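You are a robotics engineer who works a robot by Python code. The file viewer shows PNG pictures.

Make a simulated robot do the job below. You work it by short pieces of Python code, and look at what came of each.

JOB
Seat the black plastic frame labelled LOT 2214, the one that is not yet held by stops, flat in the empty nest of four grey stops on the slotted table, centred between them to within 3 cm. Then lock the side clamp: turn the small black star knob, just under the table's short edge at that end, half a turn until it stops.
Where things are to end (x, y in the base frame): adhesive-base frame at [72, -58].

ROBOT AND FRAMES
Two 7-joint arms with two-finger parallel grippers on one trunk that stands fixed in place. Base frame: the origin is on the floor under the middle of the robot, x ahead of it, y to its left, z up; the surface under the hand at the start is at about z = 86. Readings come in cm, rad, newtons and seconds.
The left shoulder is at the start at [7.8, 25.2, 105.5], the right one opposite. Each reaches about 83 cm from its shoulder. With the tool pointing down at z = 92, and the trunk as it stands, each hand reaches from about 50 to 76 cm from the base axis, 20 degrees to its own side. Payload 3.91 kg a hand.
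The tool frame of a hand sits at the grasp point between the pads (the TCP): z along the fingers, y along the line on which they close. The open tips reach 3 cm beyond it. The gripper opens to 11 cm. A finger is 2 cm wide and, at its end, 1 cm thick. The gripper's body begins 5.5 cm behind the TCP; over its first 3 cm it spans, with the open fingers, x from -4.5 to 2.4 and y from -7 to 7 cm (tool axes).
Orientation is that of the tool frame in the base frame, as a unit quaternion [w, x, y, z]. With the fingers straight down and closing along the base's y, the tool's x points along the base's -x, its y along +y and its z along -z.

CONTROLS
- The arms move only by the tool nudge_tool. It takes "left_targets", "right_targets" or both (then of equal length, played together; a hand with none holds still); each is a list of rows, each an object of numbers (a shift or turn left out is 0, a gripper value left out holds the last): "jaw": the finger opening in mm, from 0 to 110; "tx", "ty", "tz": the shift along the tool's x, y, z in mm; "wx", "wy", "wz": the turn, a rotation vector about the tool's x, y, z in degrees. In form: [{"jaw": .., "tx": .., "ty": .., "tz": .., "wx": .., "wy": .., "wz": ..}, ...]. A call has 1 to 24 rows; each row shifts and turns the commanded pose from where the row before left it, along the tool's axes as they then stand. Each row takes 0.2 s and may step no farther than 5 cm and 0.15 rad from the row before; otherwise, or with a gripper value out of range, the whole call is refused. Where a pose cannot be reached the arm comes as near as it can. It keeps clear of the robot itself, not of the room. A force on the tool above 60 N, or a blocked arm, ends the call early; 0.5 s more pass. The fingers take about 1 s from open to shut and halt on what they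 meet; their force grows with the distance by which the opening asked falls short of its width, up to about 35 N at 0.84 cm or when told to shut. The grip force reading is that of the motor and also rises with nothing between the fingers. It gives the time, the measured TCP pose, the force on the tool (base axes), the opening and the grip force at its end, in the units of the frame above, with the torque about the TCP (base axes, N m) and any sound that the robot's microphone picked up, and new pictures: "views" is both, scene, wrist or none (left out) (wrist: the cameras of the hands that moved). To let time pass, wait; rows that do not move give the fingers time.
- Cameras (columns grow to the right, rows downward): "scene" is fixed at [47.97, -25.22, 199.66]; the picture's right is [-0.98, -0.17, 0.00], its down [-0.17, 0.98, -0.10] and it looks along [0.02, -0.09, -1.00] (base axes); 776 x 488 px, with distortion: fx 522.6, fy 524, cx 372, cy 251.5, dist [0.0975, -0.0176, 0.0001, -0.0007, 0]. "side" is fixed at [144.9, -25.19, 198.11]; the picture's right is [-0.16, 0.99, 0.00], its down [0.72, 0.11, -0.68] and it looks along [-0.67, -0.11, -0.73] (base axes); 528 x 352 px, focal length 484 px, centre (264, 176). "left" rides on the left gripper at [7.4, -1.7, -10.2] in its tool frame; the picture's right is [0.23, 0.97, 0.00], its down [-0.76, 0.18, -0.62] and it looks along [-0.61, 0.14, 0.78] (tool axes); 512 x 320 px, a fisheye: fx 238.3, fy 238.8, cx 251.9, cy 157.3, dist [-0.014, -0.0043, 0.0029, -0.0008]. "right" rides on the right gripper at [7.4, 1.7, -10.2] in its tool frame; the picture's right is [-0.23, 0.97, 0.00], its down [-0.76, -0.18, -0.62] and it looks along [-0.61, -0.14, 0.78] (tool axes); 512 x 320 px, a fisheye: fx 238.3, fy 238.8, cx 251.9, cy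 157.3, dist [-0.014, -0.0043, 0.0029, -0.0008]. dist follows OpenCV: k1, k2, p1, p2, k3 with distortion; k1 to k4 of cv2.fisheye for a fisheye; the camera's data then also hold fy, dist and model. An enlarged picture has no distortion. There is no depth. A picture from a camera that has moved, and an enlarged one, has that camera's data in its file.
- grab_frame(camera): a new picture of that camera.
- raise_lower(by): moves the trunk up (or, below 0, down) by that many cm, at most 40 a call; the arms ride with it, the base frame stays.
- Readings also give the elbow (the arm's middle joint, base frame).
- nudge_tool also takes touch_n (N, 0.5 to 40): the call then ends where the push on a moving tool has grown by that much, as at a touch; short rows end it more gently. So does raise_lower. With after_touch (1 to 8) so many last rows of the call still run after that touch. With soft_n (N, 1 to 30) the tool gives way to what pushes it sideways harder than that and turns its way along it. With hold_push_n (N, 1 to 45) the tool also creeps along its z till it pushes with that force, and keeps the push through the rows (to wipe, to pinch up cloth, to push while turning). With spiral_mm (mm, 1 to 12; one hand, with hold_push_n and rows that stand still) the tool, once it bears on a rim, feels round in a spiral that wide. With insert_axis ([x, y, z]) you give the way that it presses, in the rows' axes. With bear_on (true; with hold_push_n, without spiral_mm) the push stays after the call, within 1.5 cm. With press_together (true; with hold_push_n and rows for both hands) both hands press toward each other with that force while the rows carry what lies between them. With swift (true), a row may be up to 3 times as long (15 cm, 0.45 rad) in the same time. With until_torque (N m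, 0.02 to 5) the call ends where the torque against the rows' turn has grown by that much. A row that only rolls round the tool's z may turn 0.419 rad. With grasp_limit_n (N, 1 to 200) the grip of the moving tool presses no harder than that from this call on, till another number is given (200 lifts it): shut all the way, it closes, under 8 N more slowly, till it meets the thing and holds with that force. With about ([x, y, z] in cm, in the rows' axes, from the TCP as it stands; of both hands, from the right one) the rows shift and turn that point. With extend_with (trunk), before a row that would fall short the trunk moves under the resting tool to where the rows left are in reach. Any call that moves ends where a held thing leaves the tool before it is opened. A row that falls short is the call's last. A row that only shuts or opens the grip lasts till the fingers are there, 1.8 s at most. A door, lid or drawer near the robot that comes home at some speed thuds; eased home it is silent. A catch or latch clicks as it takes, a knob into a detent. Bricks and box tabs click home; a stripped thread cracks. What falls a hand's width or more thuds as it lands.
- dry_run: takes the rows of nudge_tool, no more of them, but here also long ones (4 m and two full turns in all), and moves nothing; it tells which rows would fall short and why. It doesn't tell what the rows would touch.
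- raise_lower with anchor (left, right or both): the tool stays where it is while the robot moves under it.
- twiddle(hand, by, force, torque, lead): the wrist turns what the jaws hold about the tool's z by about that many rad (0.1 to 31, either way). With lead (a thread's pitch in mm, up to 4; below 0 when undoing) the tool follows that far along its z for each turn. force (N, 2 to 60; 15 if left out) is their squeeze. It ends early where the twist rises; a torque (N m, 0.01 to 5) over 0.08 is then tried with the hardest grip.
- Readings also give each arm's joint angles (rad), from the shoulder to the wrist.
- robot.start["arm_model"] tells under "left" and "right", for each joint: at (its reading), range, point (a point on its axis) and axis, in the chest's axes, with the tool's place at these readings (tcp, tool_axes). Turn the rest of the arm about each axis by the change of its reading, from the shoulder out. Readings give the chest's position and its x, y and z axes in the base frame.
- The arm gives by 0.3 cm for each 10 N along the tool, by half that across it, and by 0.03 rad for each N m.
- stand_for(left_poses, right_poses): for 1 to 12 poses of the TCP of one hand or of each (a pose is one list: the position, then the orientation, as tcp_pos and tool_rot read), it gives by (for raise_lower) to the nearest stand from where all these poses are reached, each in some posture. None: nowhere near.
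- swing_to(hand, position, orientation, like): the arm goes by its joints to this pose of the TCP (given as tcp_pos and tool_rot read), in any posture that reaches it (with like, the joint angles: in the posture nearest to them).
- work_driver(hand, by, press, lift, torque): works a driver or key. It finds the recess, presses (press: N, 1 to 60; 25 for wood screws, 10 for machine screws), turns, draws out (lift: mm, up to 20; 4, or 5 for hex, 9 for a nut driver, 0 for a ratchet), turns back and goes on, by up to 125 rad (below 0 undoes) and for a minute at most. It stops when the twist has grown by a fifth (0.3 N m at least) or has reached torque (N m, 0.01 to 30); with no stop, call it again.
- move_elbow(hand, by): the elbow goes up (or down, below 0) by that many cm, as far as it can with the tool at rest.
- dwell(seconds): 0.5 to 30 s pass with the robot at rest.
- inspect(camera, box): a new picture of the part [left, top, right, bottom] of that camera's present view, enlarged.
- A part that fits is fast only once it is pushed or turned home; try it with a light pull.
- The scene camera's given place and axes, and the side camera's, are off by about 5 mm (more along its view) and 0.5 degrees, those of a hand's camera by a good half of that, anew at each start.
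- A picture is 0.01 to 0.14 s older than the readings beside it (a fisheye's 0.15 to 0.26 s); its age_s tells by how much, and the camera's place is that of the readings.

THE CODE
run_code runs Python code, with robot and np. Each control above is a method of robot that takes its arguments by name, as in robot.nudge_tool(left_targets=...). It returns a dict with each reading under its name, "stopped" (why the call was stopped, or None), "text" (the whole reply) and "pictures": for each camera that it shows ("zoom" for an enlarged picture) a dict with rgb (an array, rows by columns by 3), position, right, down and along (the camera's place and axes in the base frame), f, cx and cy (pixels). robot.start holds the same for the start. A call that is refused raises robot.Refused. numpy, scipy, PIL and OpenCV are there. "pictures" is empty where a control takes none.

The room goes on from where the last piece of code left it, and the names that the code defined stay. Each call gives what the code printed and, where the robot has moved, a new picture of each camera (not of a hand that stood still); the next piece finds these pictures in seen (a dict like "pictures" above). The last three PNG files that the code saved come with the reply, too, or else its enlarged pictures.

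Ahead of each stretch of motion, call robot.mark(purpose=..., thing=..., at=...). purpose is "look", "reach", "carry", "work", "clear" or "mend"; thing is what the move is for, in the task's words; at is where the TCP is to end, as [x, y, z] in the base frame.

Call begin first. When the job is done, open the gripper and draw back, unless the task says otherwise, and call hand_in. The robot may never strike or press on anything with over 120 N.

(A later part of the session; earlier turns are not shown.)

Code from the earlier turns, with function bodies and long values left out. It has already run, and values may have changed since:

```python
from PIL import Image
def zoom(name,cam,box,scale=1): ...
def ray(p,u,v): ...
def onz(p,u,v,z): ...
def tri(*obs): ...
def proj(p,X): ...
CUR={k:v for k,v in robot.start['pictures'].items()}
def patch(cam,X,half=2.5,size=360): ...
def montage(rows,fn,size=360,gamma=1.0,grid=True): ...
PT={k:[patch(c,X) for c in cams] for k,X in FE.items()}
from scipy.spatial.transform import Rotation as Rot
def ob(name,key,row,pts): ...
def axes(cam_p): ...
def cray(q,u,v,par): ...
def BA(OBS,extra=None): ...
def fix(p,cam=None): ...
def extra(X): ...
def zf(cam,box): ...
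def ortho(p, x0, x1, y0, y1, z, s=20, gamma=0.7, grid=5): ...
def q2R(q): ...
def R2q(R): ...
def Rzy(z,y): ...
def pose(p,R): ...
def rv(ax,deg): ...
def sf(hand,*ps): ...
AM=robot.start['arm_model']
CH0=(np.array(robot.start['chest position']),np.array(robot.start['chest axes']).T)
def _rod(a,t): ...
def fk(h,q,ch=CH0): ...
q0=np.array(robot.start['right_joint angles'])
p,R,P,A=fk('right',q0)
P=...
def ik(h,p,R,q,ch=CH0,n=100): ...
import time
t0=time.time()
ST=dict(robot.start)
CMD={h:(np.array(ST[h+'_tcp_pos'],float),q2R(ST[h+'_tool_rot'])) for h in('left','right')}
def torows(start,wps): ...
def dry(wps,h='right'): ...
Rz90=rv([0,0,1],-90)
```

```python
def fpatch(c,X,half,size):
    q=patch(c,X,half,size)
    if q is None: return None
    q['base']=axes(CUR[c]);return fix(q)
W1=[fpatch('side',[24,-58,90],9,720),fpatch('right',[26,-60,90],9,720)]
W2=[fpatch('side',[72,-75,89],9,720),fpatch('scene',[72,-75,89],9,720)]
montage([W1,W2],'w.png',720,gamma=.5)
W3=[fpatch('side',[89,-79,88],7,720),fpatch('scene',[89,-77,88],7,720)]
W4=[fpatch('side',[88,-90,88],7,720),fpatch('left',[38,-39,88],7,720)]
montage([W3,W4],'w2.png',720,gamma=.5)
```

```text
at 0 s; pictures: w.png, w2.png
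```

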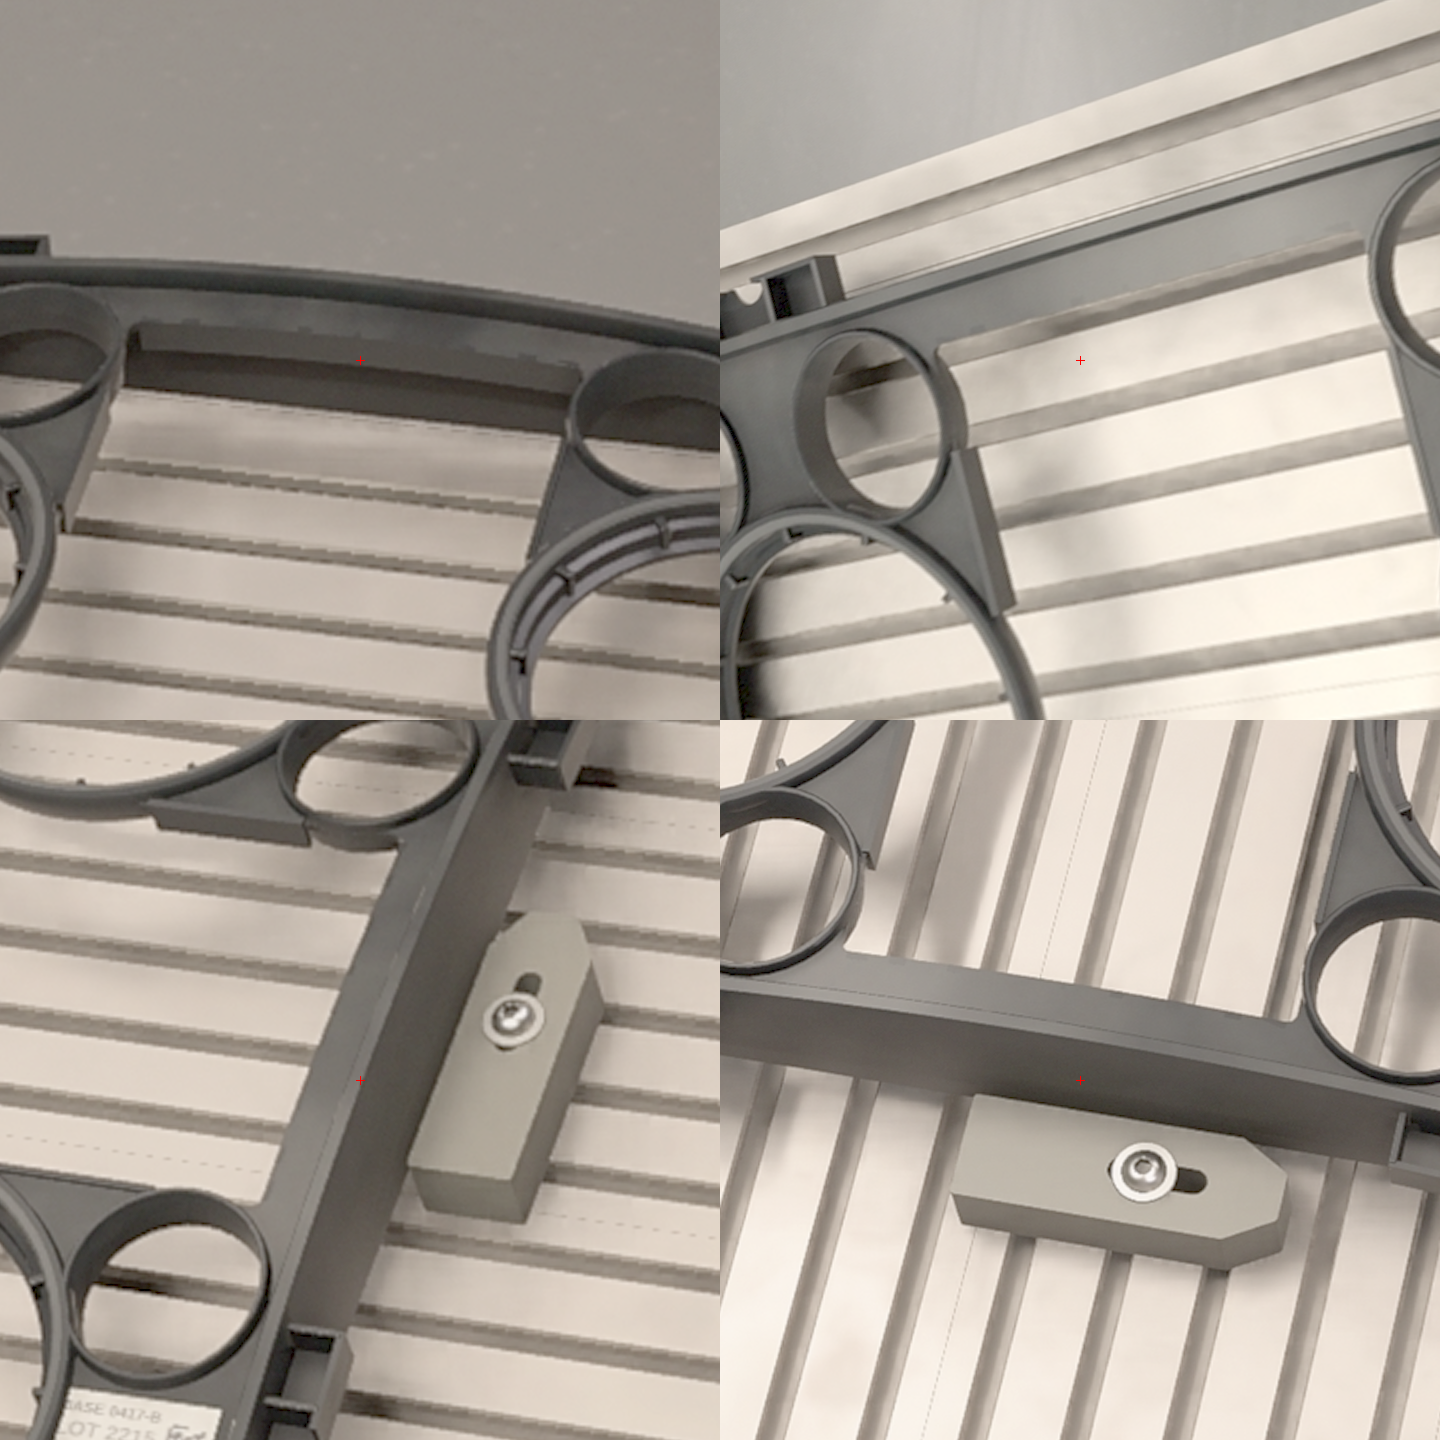

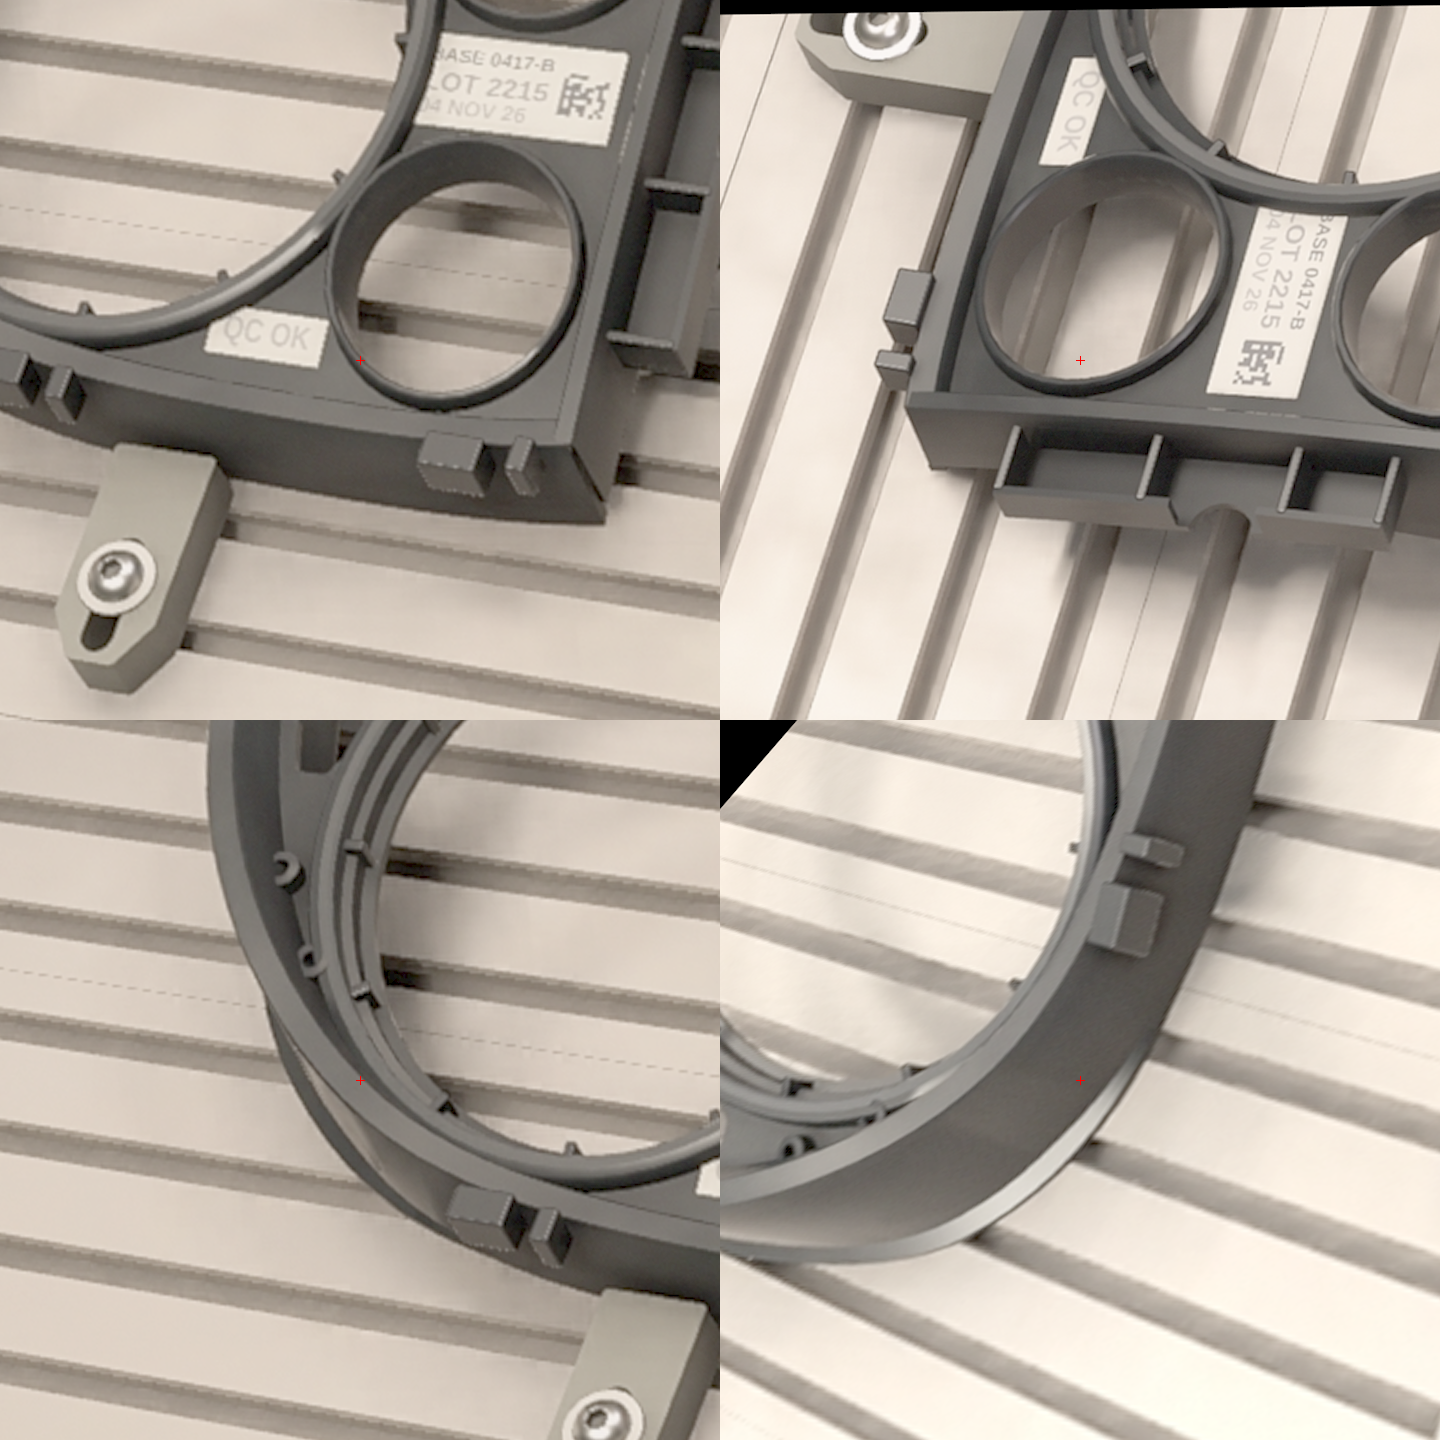

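```python
def onp(p,u,v,ax,val):
    o,d=ray(p,u,v); return o+d*(val-o[ax])/d[ax]
print('ledge free',tri((W1[0],133,322),(W1[1],218,345)),tri((W1[0],581,367),(W1[1],640,226)))
print('ledge 2',tri((W2[0],262,485),(W2[1],125,231)),tri((W2[0],399,125),(W2[1],578,300)))
print('corner top 2',tri((W3[0],571,444),(W3[1],185,406)),'bottom',tri((W3[0],607,510),(W3[1],210,468)))
print('wall bottom 2',onz(W2[1],100,346,85.8),onz(W2[1],620,432,85.8),onz(W2[0],370,560,85.8),onz(W2[0],525,150,85.8))
for y in(-74.1,-74.3,-74.5): print('wall top 2',y,onp(W2[1],360,320,1,y),onp(W2[0],365,365,1,y))
print('free lip',onp(W1[0],360,334,0,24.5),onp(W1[0],360,368,0,24.5),'wall in bottom',onz(W1[0],360,411,85.8),'top',onp(W1[0],360,271,0,22.9))
print('stopD top corners',tri((W2[0],408,446),(W2[1],254,373)),tri((W2[0],513,458),(W2[1],232,473)),'bottom',tri((W2[0],526,504),(W2[1],242,504)))
pf=zf('scene',[395,60,540,260])
Image.fromarray(ortho(pf,18,50,-80,-34,85.8,25,.6)).save('o1.png')
pa=zf('scene',[398,120,440,230])
Image.fromarray(ortho(pa,38,50,-68,-42,86.3,40,.6,1)).save('o2.png')
W5=[fpatch('side',[45,-57,88],9,720),fpatch('right',[44,-52,88],9,720)]
W6=[fpatch('scene',[45,-55,88],9,720),fpatch('left',[45,-50,88],9,720)]
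montage([W5,W6],'w.png',720,gamma=.5)
```

```text
ledge free (array([ 24.46, -63.74,  90.5 ]), [0.06, 0.06]) (array([ 24.47, -52.26,  90.6 ]), [0.07, 0.07])
ledge 2 (array([ 77.39, -75.53,  90.58]), [0.02, 0.02]) (array([ 65.87, -75.78,  90.25]), [0.02, 0.02])
corner top 2 (array([ 90.84, -73.81,  88.8 ]), [0.01, 0.01]) bottom (array([ 90.9 , -73.71,  86.32]), [0.02, 0.02])
wall bottom 2 [ 78.51 -74.42  85.8 ] [ 64.79 -74.41  85.8 ] [ 76.13 -74.2   85.8 ] [ 62.94 -74.17  85.8 ]
wall top 2 -74.1 [ 70.98 -74.1   90.74] [ 73.49 -74.1   90.54]
wall top 2 -74.3 [ 71.07 -74.3   90.3 ] [ 73.2 -74.3  90.1]
wall top 2 -74.5 [ 71.16 -74.5   89.86] [ 72.9  -74.5   89.66]
free lip [ 24.5  -57.91  90.97] [ 24.5  -57.98  89.84] wall in bottom [ 21.65 -58.83  85.8 ] top [ 22.9  -58.23  91.65]
stopD top corners (array([ 73.91, -73.47,  87.83]), [0.03, 0.03]) (array([ 73.82, -70.7 ,  87.82]), [0.02, 0.02]) bottom (array([ 73.83, -70.75,  85.81]), [0.0, 0.0])
at 0 s; pictures: o1.png, o2.png, w.png
```

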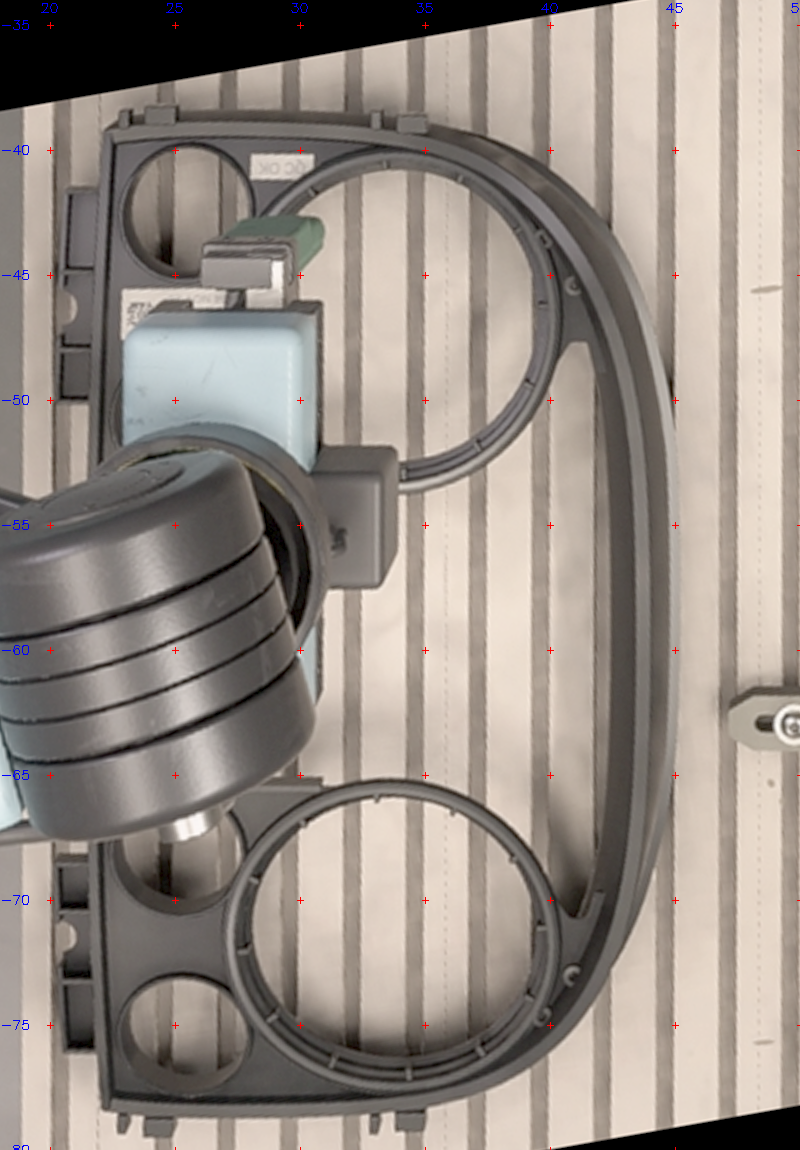

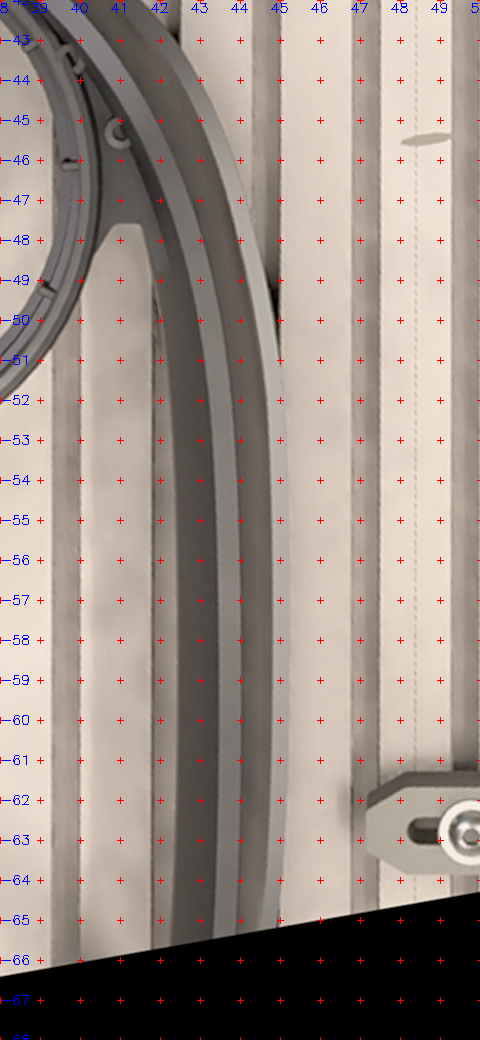

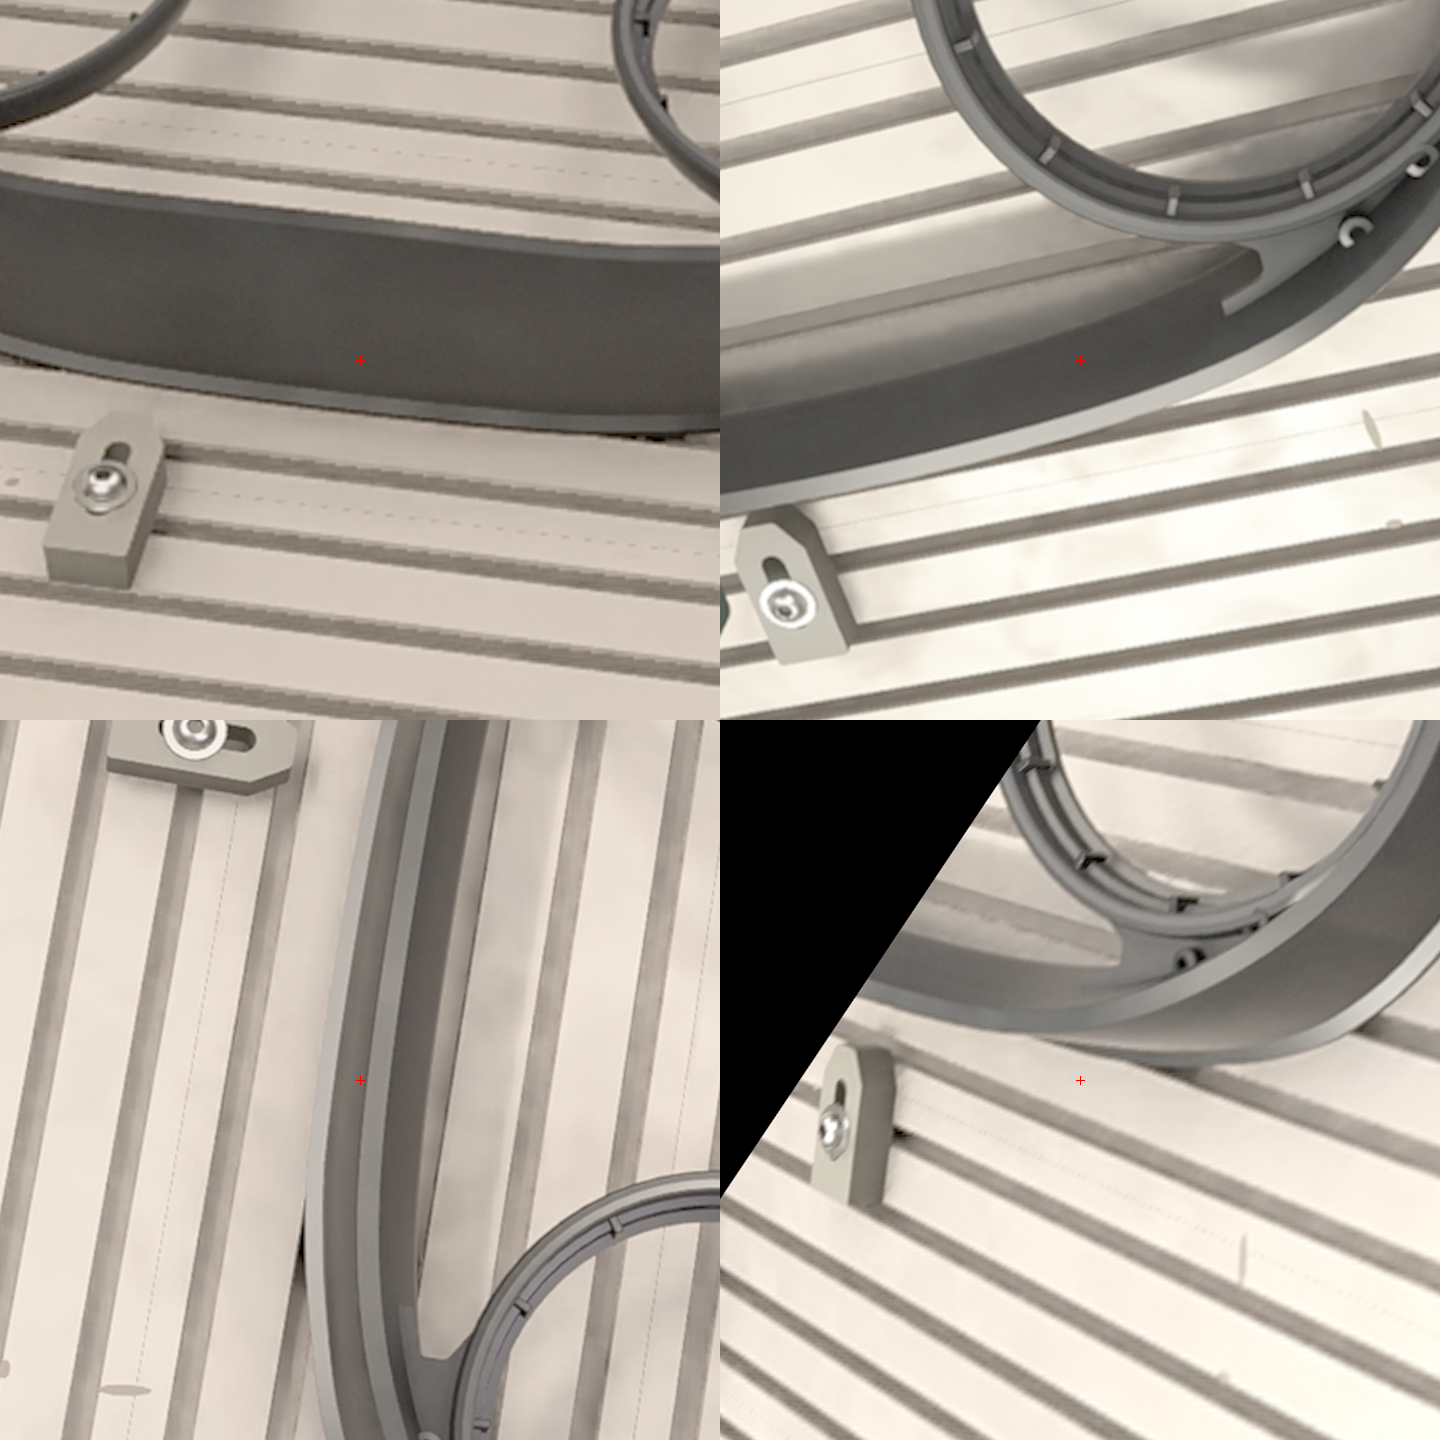

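```python
K1=[fpatch('scene',[80.9,-26,84],4.5,720),fpatch('side',[80.9,-26,84],4.5,720)]
K2=[fpatch('scene',[70,-46,87],5,720),fpatch('side',[70,-46,87],5,720)]
montage([K1,K2],'w.png',720,gamma=.5)
for c in('scene','side'):
    im=(255*(CUR[c]['rgb']/255.)**.5).astype(np.uint8);Image.fromarray(im).resize((im.shape[1]*2,im.shape[0]*2),Image.LANCZOS).save(c+'g.png')
```

```text
at 0 s; pictures: w.png, sceneg.png, sideg.png
```

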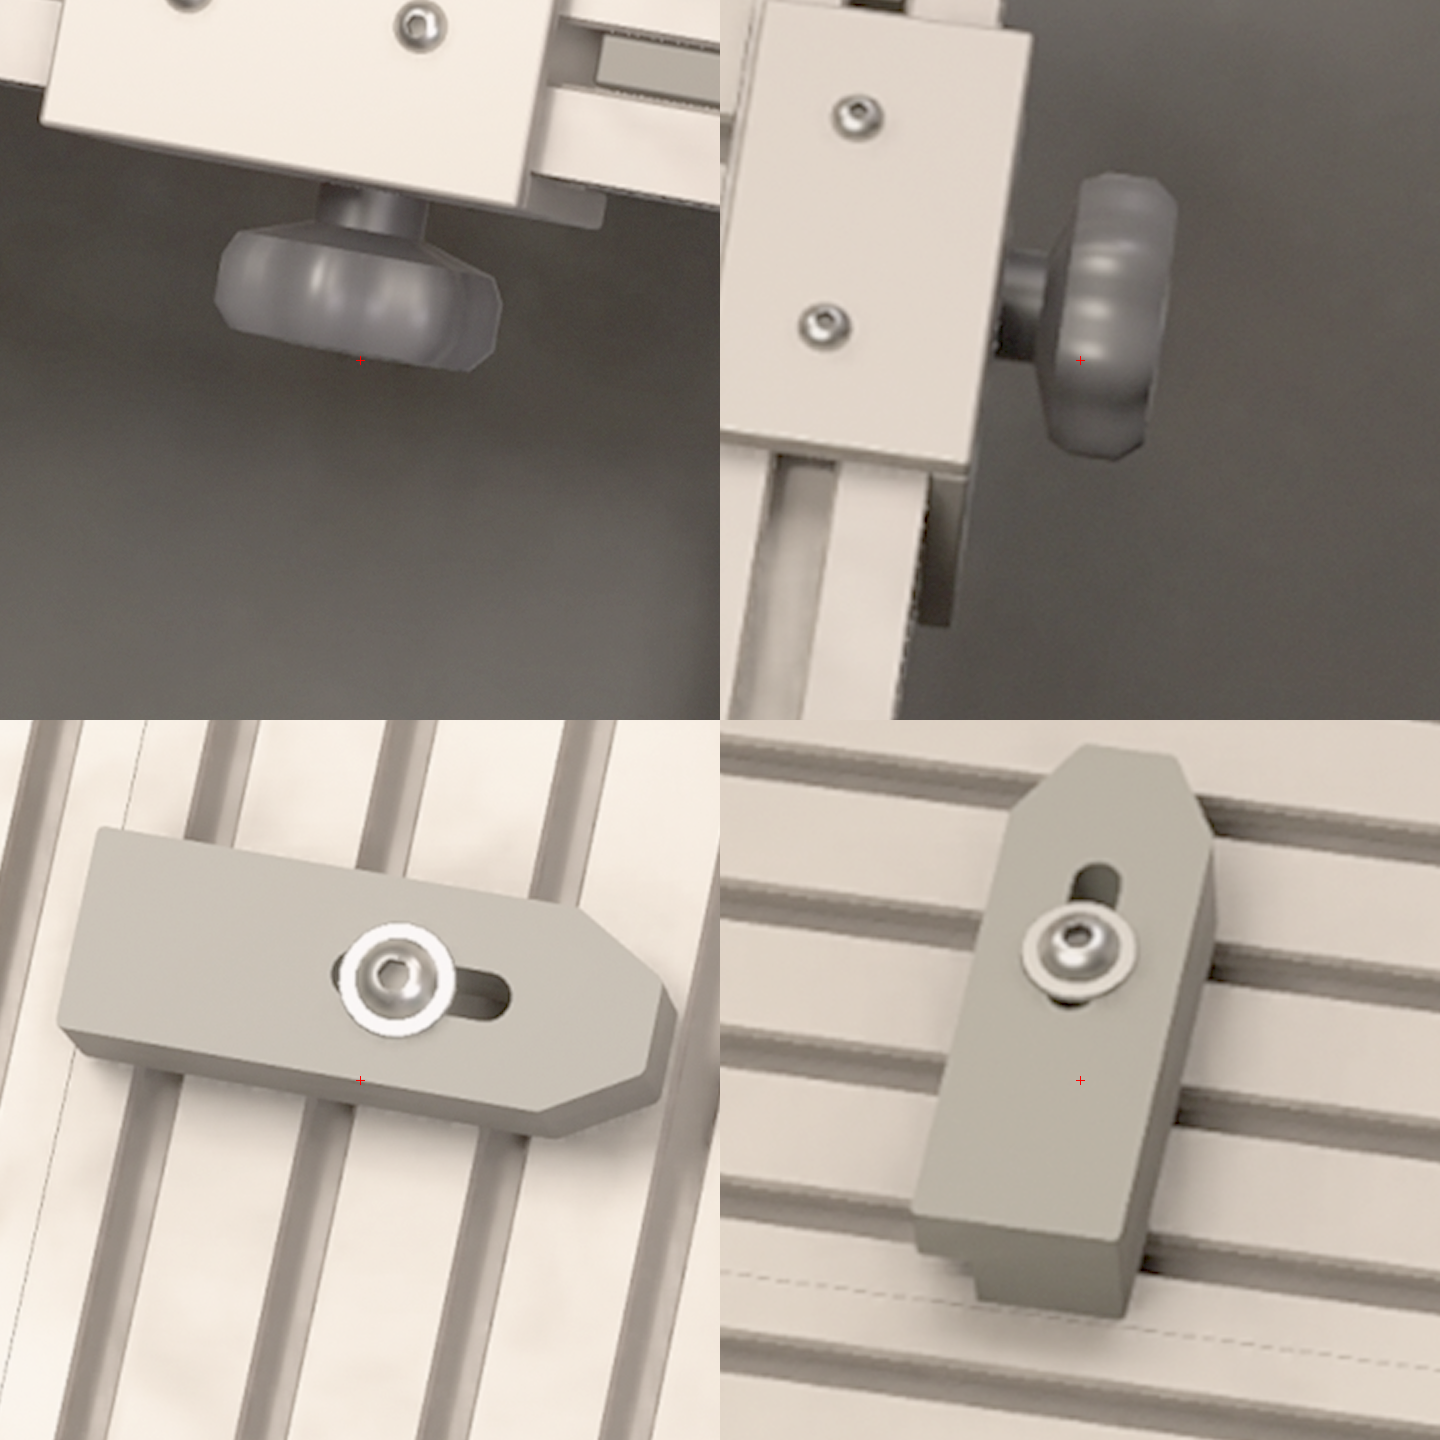

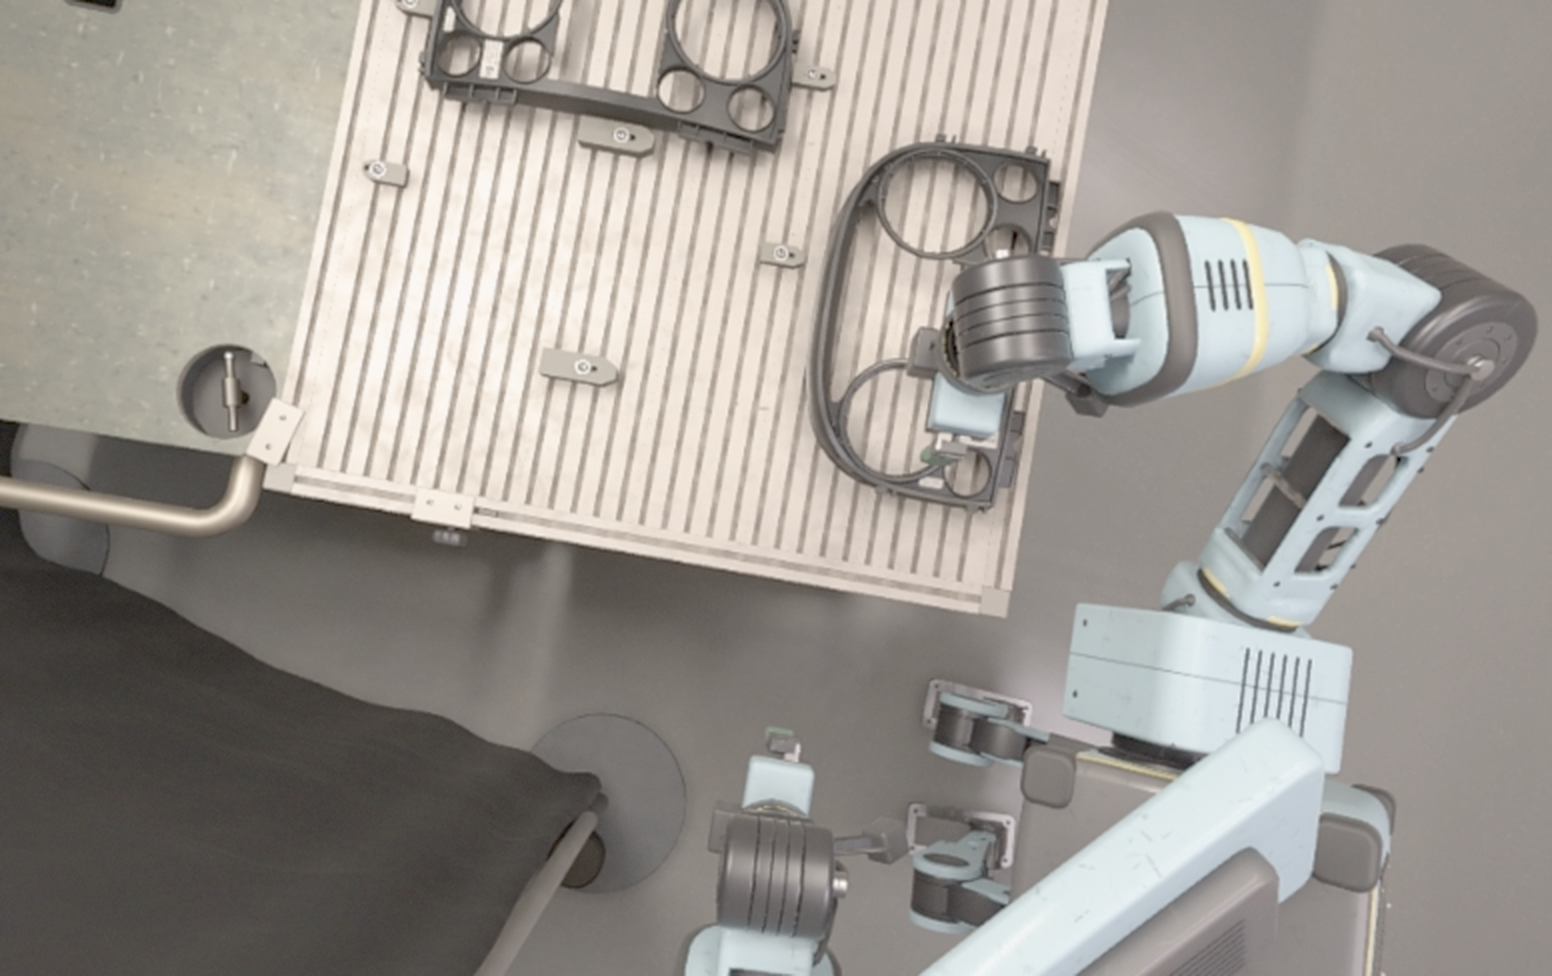

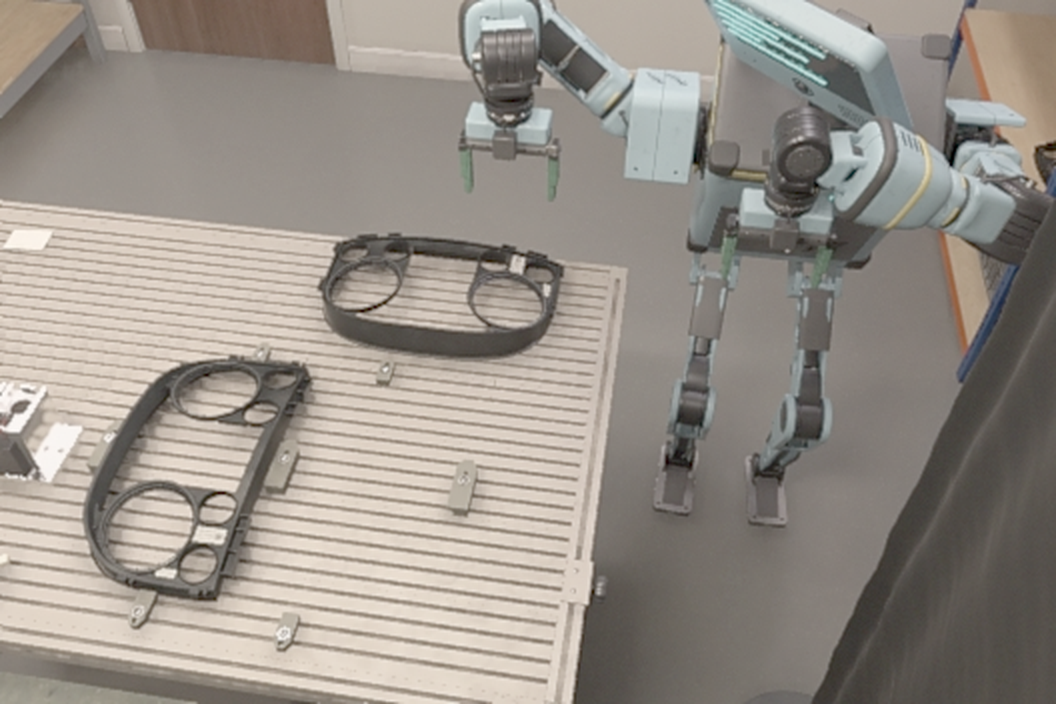

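```python
print('C top',tri((K2[0],97,106),(K2[1],191,491)),tri((K2[0],58,304),(K2[1],398,521)),tri((K2[0],577,187),(K2[1],290,94)))
for u,v in[(196,531),(241,538),(254,557),(256,580),(405,598)]: print(onp(K2[1],u,v,0,73.4))
print('knob rim centre',tri((K1[0],358,300),(K1[1],393,316)),'front',tri((K1[0],352,350),(K1[1],440,325)),'back',tri((K1[0],367,251),(K1[1],346,311)))
print('rim',onz(K1[0],216,290,83.9),onz(K1[0],502,325,83.9))
print('plate',tri((K1[0],40,122),(K1[1],248,465)),tri((K1[0],520,205),(K1[1],312,33)))
sc=dict(CUR['scene'],cam='scene');sc=fix(sc);sd=fix(dict(CUR['side'],cam='side'))
print('stand',onz(sc,597/2,802/2,2),onz(sc,30/2,540/2,2))
K3=[fpatch('side',[72,-98,87],5,600),fpatch('side',[73,-47,87],3,600)]
K4=[fpatch('left',[68,-47,87],5,600),fpatch('side',[91,-63.7,87],3,600)]
montage([K3,K4],'w.png',600,gamma=.6)
```

```text
C top (array([ 73.39, -47.68,  87.85]), [0.01, 0.01]) (array([ 73.36, -44.82,  87.75]), [0.01, 0.01]) (array([ 66.53, -47.69,  87.8 ]), [0.0, 0.0])
[ 73.4  -47.68  86.89]
[ 73.4  -47.05  86.87]
[ 73.4  -46.89  86.43]
[ 73.4  -46.9   85.85]
[ 73.4  -44.8   85.91]
knob rim centre (array([ 80.32, -25.65,  83.69]), [0.02, 0.02]) front (array([ 80.31, -25.04,  83.6 ]), [0.0, 0.0]) back (array([ 80.33, -26.26,  83.66]), [0.03, 0.03])
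rim [ 82.11 -25.48  83.9 ] [ 78.38 -25.68  83.9 ]
plate (array([ 84.07, -27.13,  86.16]), [0.0, 0.0]) (array([ 77.84, -27.13,  86.12]), [0.02, 0.02])
stand [66.97 16.57  2.  ] [176.34 -13.2    2.  ]
at 0 s; pictures: w.png
```

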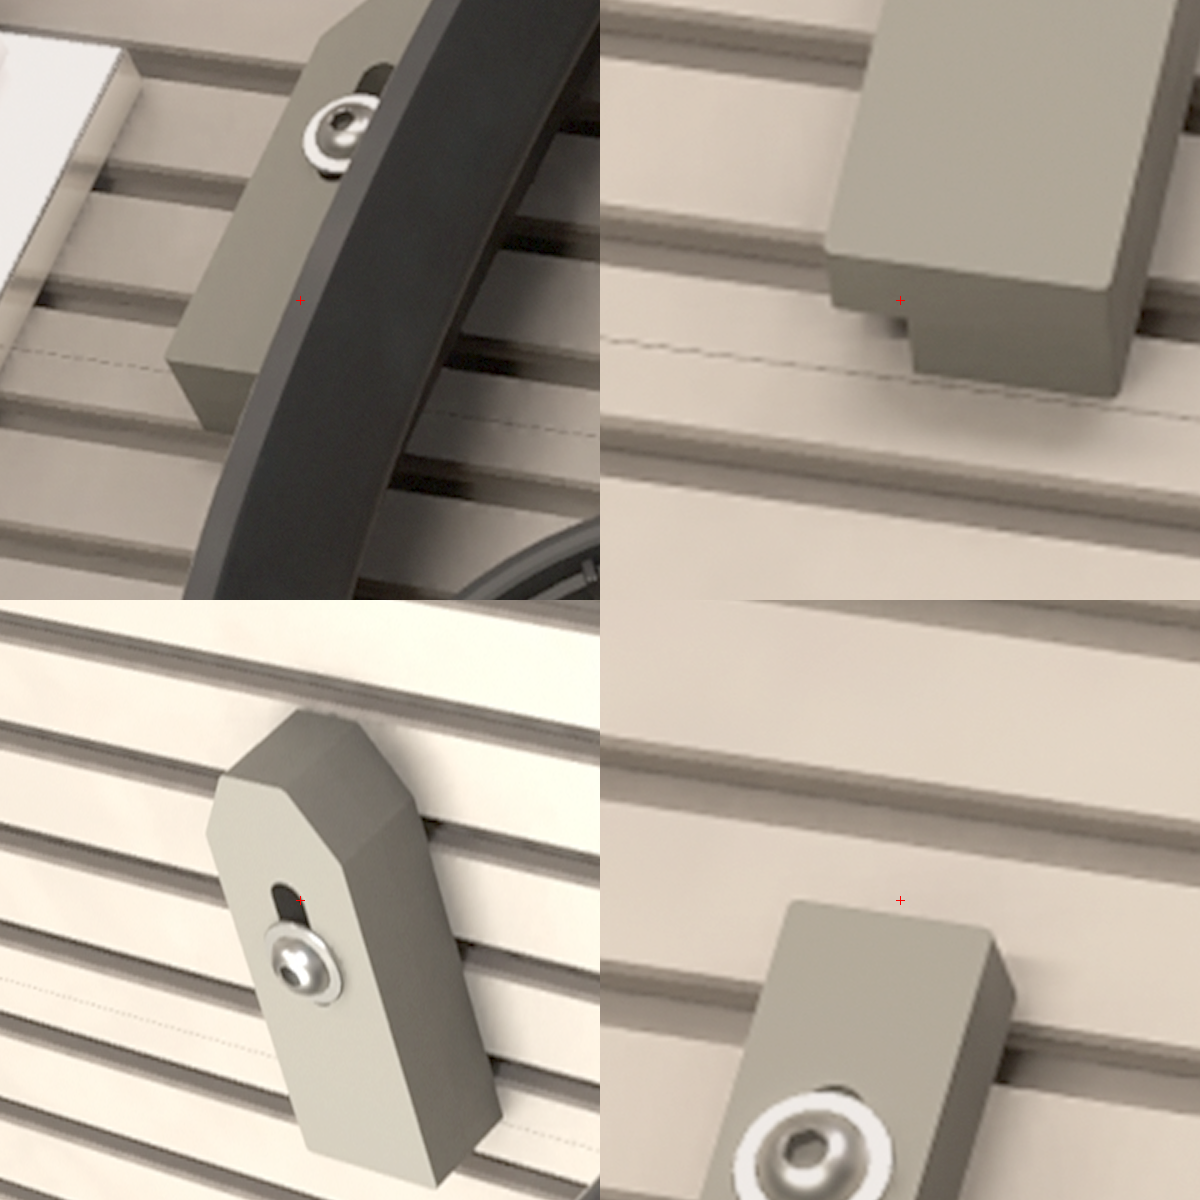

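```python
print('far stop corner',onz(K3[0],167,358,87.82),onz(K3[0],203,428,85.8),'bolt',onz(K3[0],343,118,88.29))
print('2nd frame curved wall: inner bottom',onz(K3[0],352,590,85.8),onz(K3[0],420,330,85.8))
for z in(91.5,92,92.5,93): print(z,'top outer',onz(K3[0],300,280,z),' free: scene',onz(W6[0],392,170,z),'side',onz(W5[0],360,236,z),'right',onz(W5[1],100,494,z))
for z in(85.8,86.2,86.6,87): print(z,'flange outer scene',onz(W6[0],349,170,z),'side',onz(W5[0],360,409,z),onz(W5[0],360,415,z),'inner',onz(W6[0],366,170,z),onz(W5[0],360,396,z))
print('A face',onz(K4[1],190,298,87.1),onz(K4[1],392,330,87.1))
print('B face',onz(fix(PT['B'][1]),94,276,87.1),onz(fix(PT['B'][1]),242,293,87.1),onz(fix(PT['B'][1]),249,350,85.8))
ps=zf('side',[30,165,175,325])
Image.fromarray(ortho(ps,45,100,-104,-68,86.5,24,.55)).save('o1.png')
ps=zf('side',[155,110,290,185])
Image.fromarray(ortho(ps,18,50,-80,-34,86.2,25,.55)).save('o2.png')
```

```text
far stop corner [ 74.41 -99.31  87.82] [ 74.38 -99.4   85.8 ] bolt [ 69.48 -97.93  88.29]
2nd frame curved wall: inner bottom [ 77.05 -95.39  85.8 ] [ 71.83 -96.34  85.8 ]
91.5 top outer [ 74.92 -95.19  91.5 ]  free: scene [ 44.28 -57.89  91.5 ] side [ 44.41 -56.93  91.5 ] right [ 44.19 -58.39  91.5 ]
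92 top outer [ 75.25 -94.87  92.  ]  free: scene [ 44.29 -57.74  92.  ] side [ 44.89 -56.78  92.  ] right [ 43.92 -58.16  92.  ]
92.5 top outer [ 75.58 -94.54  92.5 ]  free: scene [ 44.31 -57.58  92.5 ] side [ 45.36 -56.63  92.5 ] right [ 43.64 -57.94  92.5 ]
93 top outer [ 75.91 -94.21  93.  ]  free: scene [ 44.33 -57.43  93.  ] side [ 45.83 -56.48  93.  ] right [ 43.37 -57.71  93.  ]
85.8 flange outer scene [ 45.18 -59.42  85.8 ] side [ 45.02 -57.24  85.8 ] [ 45.22 -57.19  85.8 ] inner [ 44.75 -59.5   85.8 ] [ 44.58 -57.34  85.8 ]
86.2 flange outer scene [ 45.19 -59.3   86.2 ] side [ 45.37 -57.12  86.2 ] [ 45.57 -57.07  86.2 ] inner [ 44.76 -59.38  86.2 ] [ 44.94 -57.22  86.2 ]
86.6 flange outer scene [ 45.2  -59.18  86.6 ] side [ 45.73 -57.01  86.6 ] [ 45.93 -56.96  86.6 ] inner [ 44.77 -59.26  86.6 ] [ 45.29 -57.11  86.6 ]
87 flange outer scene [ 45.21 -59.06  87.  ] side [ 46.08 -56.89  87.  ] [ 46.28 -56.85  87.  ] inner [ 44.78 -59.14  87.  ] [ 45.65 -56.99  87.  ]
A face [ 91.52 -64.76  87.1 ] [ 91.55 -62.62  87.1 ]
B face [ 51.89 -63.59  87.1 ] [ 51.87 -61.46  87.1 ] [ 51.79 -61.53  85.8 ]
at 0 s; pictures: o1.png, o2.png
```

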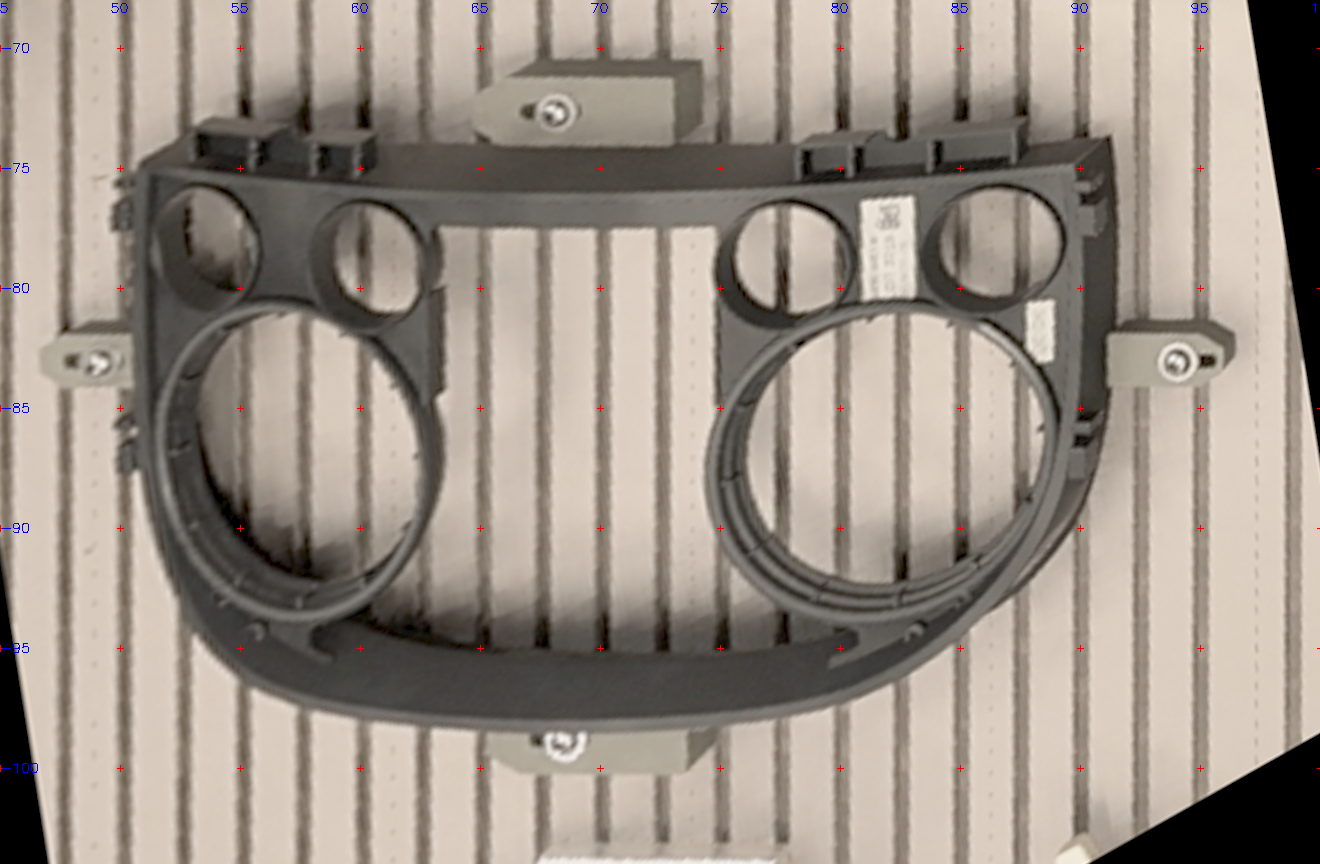

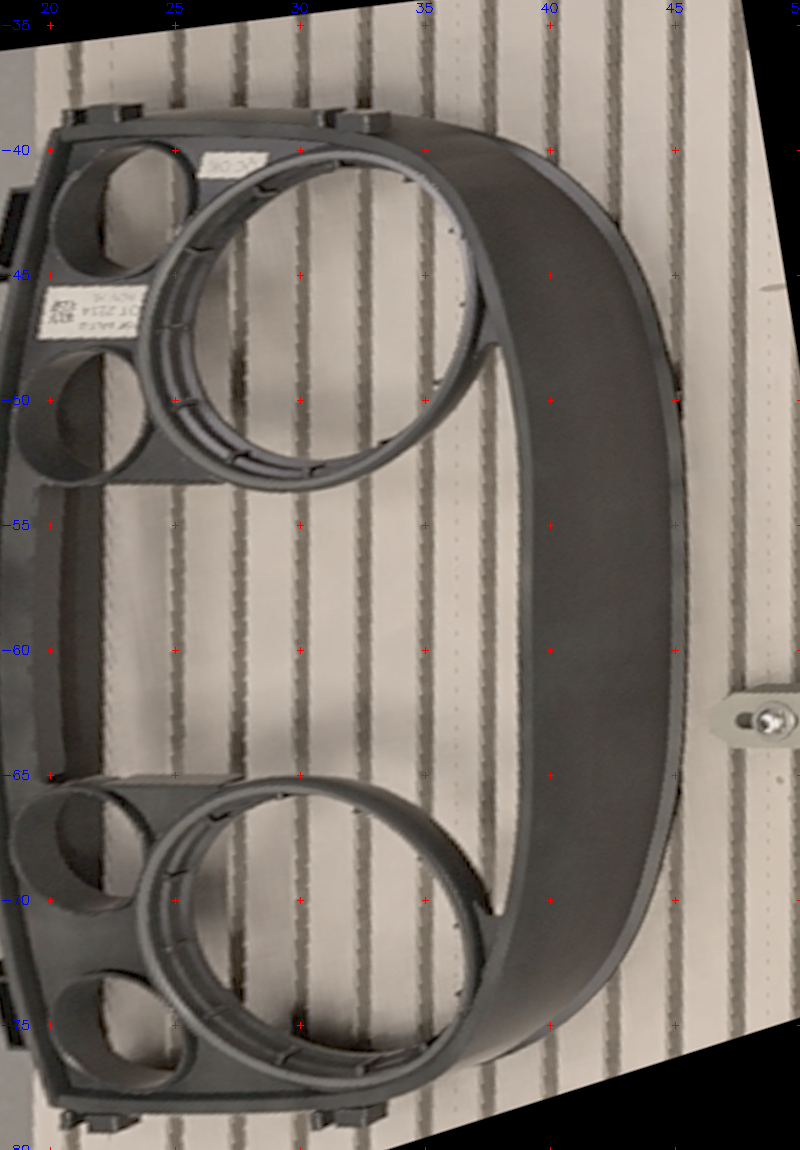

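```python
KC=np.array([80.3,-25.65,83.68])
def knobpose(phi,al,back=0,d=2.0,flip=False):
    a=np.radians(al);R=Rzy([np.sin(a),-np.cos(a),0],[0,0,-1 if flip else 1]);R=rv([0,1,0],phi)@R
    return KC-R[:,2]*(d+back),R
t=27;s,c=np.sin(np.radians(t)),np.cos(np.radians(t))
for sg in(1,-1):
    Rp=Rzy([0,s,-c],[sg,0,0]);G=np.array([23.65,-58.7,91.5]);Gp=np.array([70.95,-48.85,91.5])
    base=[(G+[0,0,7],Rp),(G,Rp),(G+[0,0,9],Rp),([50,-42,100.5],rv([0,0,1],-45)@Rp),(Gp+[0,0,5],Rz90@Rp),(Gp,Rz90@Rp),(Gp-7*(Rz90@Rp)[:,2],Rz90@Rp)]
    for flip in(False,True):
      for al in(60,70):
        w=base+[knobpose(45,al,7,flip=flip)]+[knobpose(ph,al,flip=flip) for ph in(45,55,60,65,45,30,15,0,-15,-22,-30)]
        print(sg,flip,al,dry(w))
print(robot.dry_run(right_targets=torows(CMD['right'],base)))
```

```text
1 False 60 right hand would fall short: row 8, 9, 10, 11, 12, 13, 14, 15, 16, 17, 18, 19 (row 8: joint 2, 7 at its end (1 is at the shoulder); short by 27.8 cm and 1.466 rad; the last pose is in reach with the trunk moved by -15.0 cm; with extend_with the robot looks for a place from which the rows are in reach)
1 False 70 right hand would fall short: row 8, 9, 10, 11, 12, 13, 14, 15, 16, 17, 18, 19 (row 8: joint 2, 7 at its end (1 is at the shoulder); short by 25.0 cm and 1.379 rad; another posture of the arm reaches the last pose; with extend_with the robot looks for a place from which the rows are in reach)
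1 True 60 right hand would fall short: row 8, 9, 10, 11, 12, 13, 14, 15, 16, 17, 18, 19 (row 8: joint 2, 7 at its end (1 is at the shoulder); short by 29.2 cm and 1.693 rad; the last pose is in reach with the trunk moved by -15.0 cm; with extend_with the robot looks for a place from which the rows are in reach)
1 True 70 right hand would fall short: row 8, 9, 10, 11, 12, 13, 14, 15, 16, 17, 18, 19 (row 8: joint 2, 7 at its end (1 is at the shoulder); short by 27.6 cm and 1.641 rad; another posture of the arm reaches the last pose; with extend_with the robot looks for a place from which the rows are in reach)
-1 False 60 right hand would fall short: row 12, 17, 18, 19 (row 12: the arm is stretched; short by 0.3 cm and 0.105 rad; the last pose is in reach with the trunk moved by -15.0 cm; with extend_with the robot looks for a place from which the rows are in reach)
-1 False 70 right hand would fall short: row 17, 18, 19 (row 17: joint 7 at its end (1 is at the shoulder); short by 0.4 cm and 0.192 rad; another posture of the arm reaches the last pose; with extend_with the robot looks for a place from which the rows are in reach)
-1 True 60 right hand would fall short: row 12, 19 (row 12: the arm is stretched; short by 0.4 cm and 0.105 rad; the last pose is in reach with the trunk moved by -15.0 cm; with extend_with the robot looks for a place from which the rows are in reach)
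-1 True 70 every row is in reach
{'stopped': None, 'text': 'every row is in reach', 'every row is in reach': '', 'pictures': {}}
at 0 s; pictures: scene, side
```

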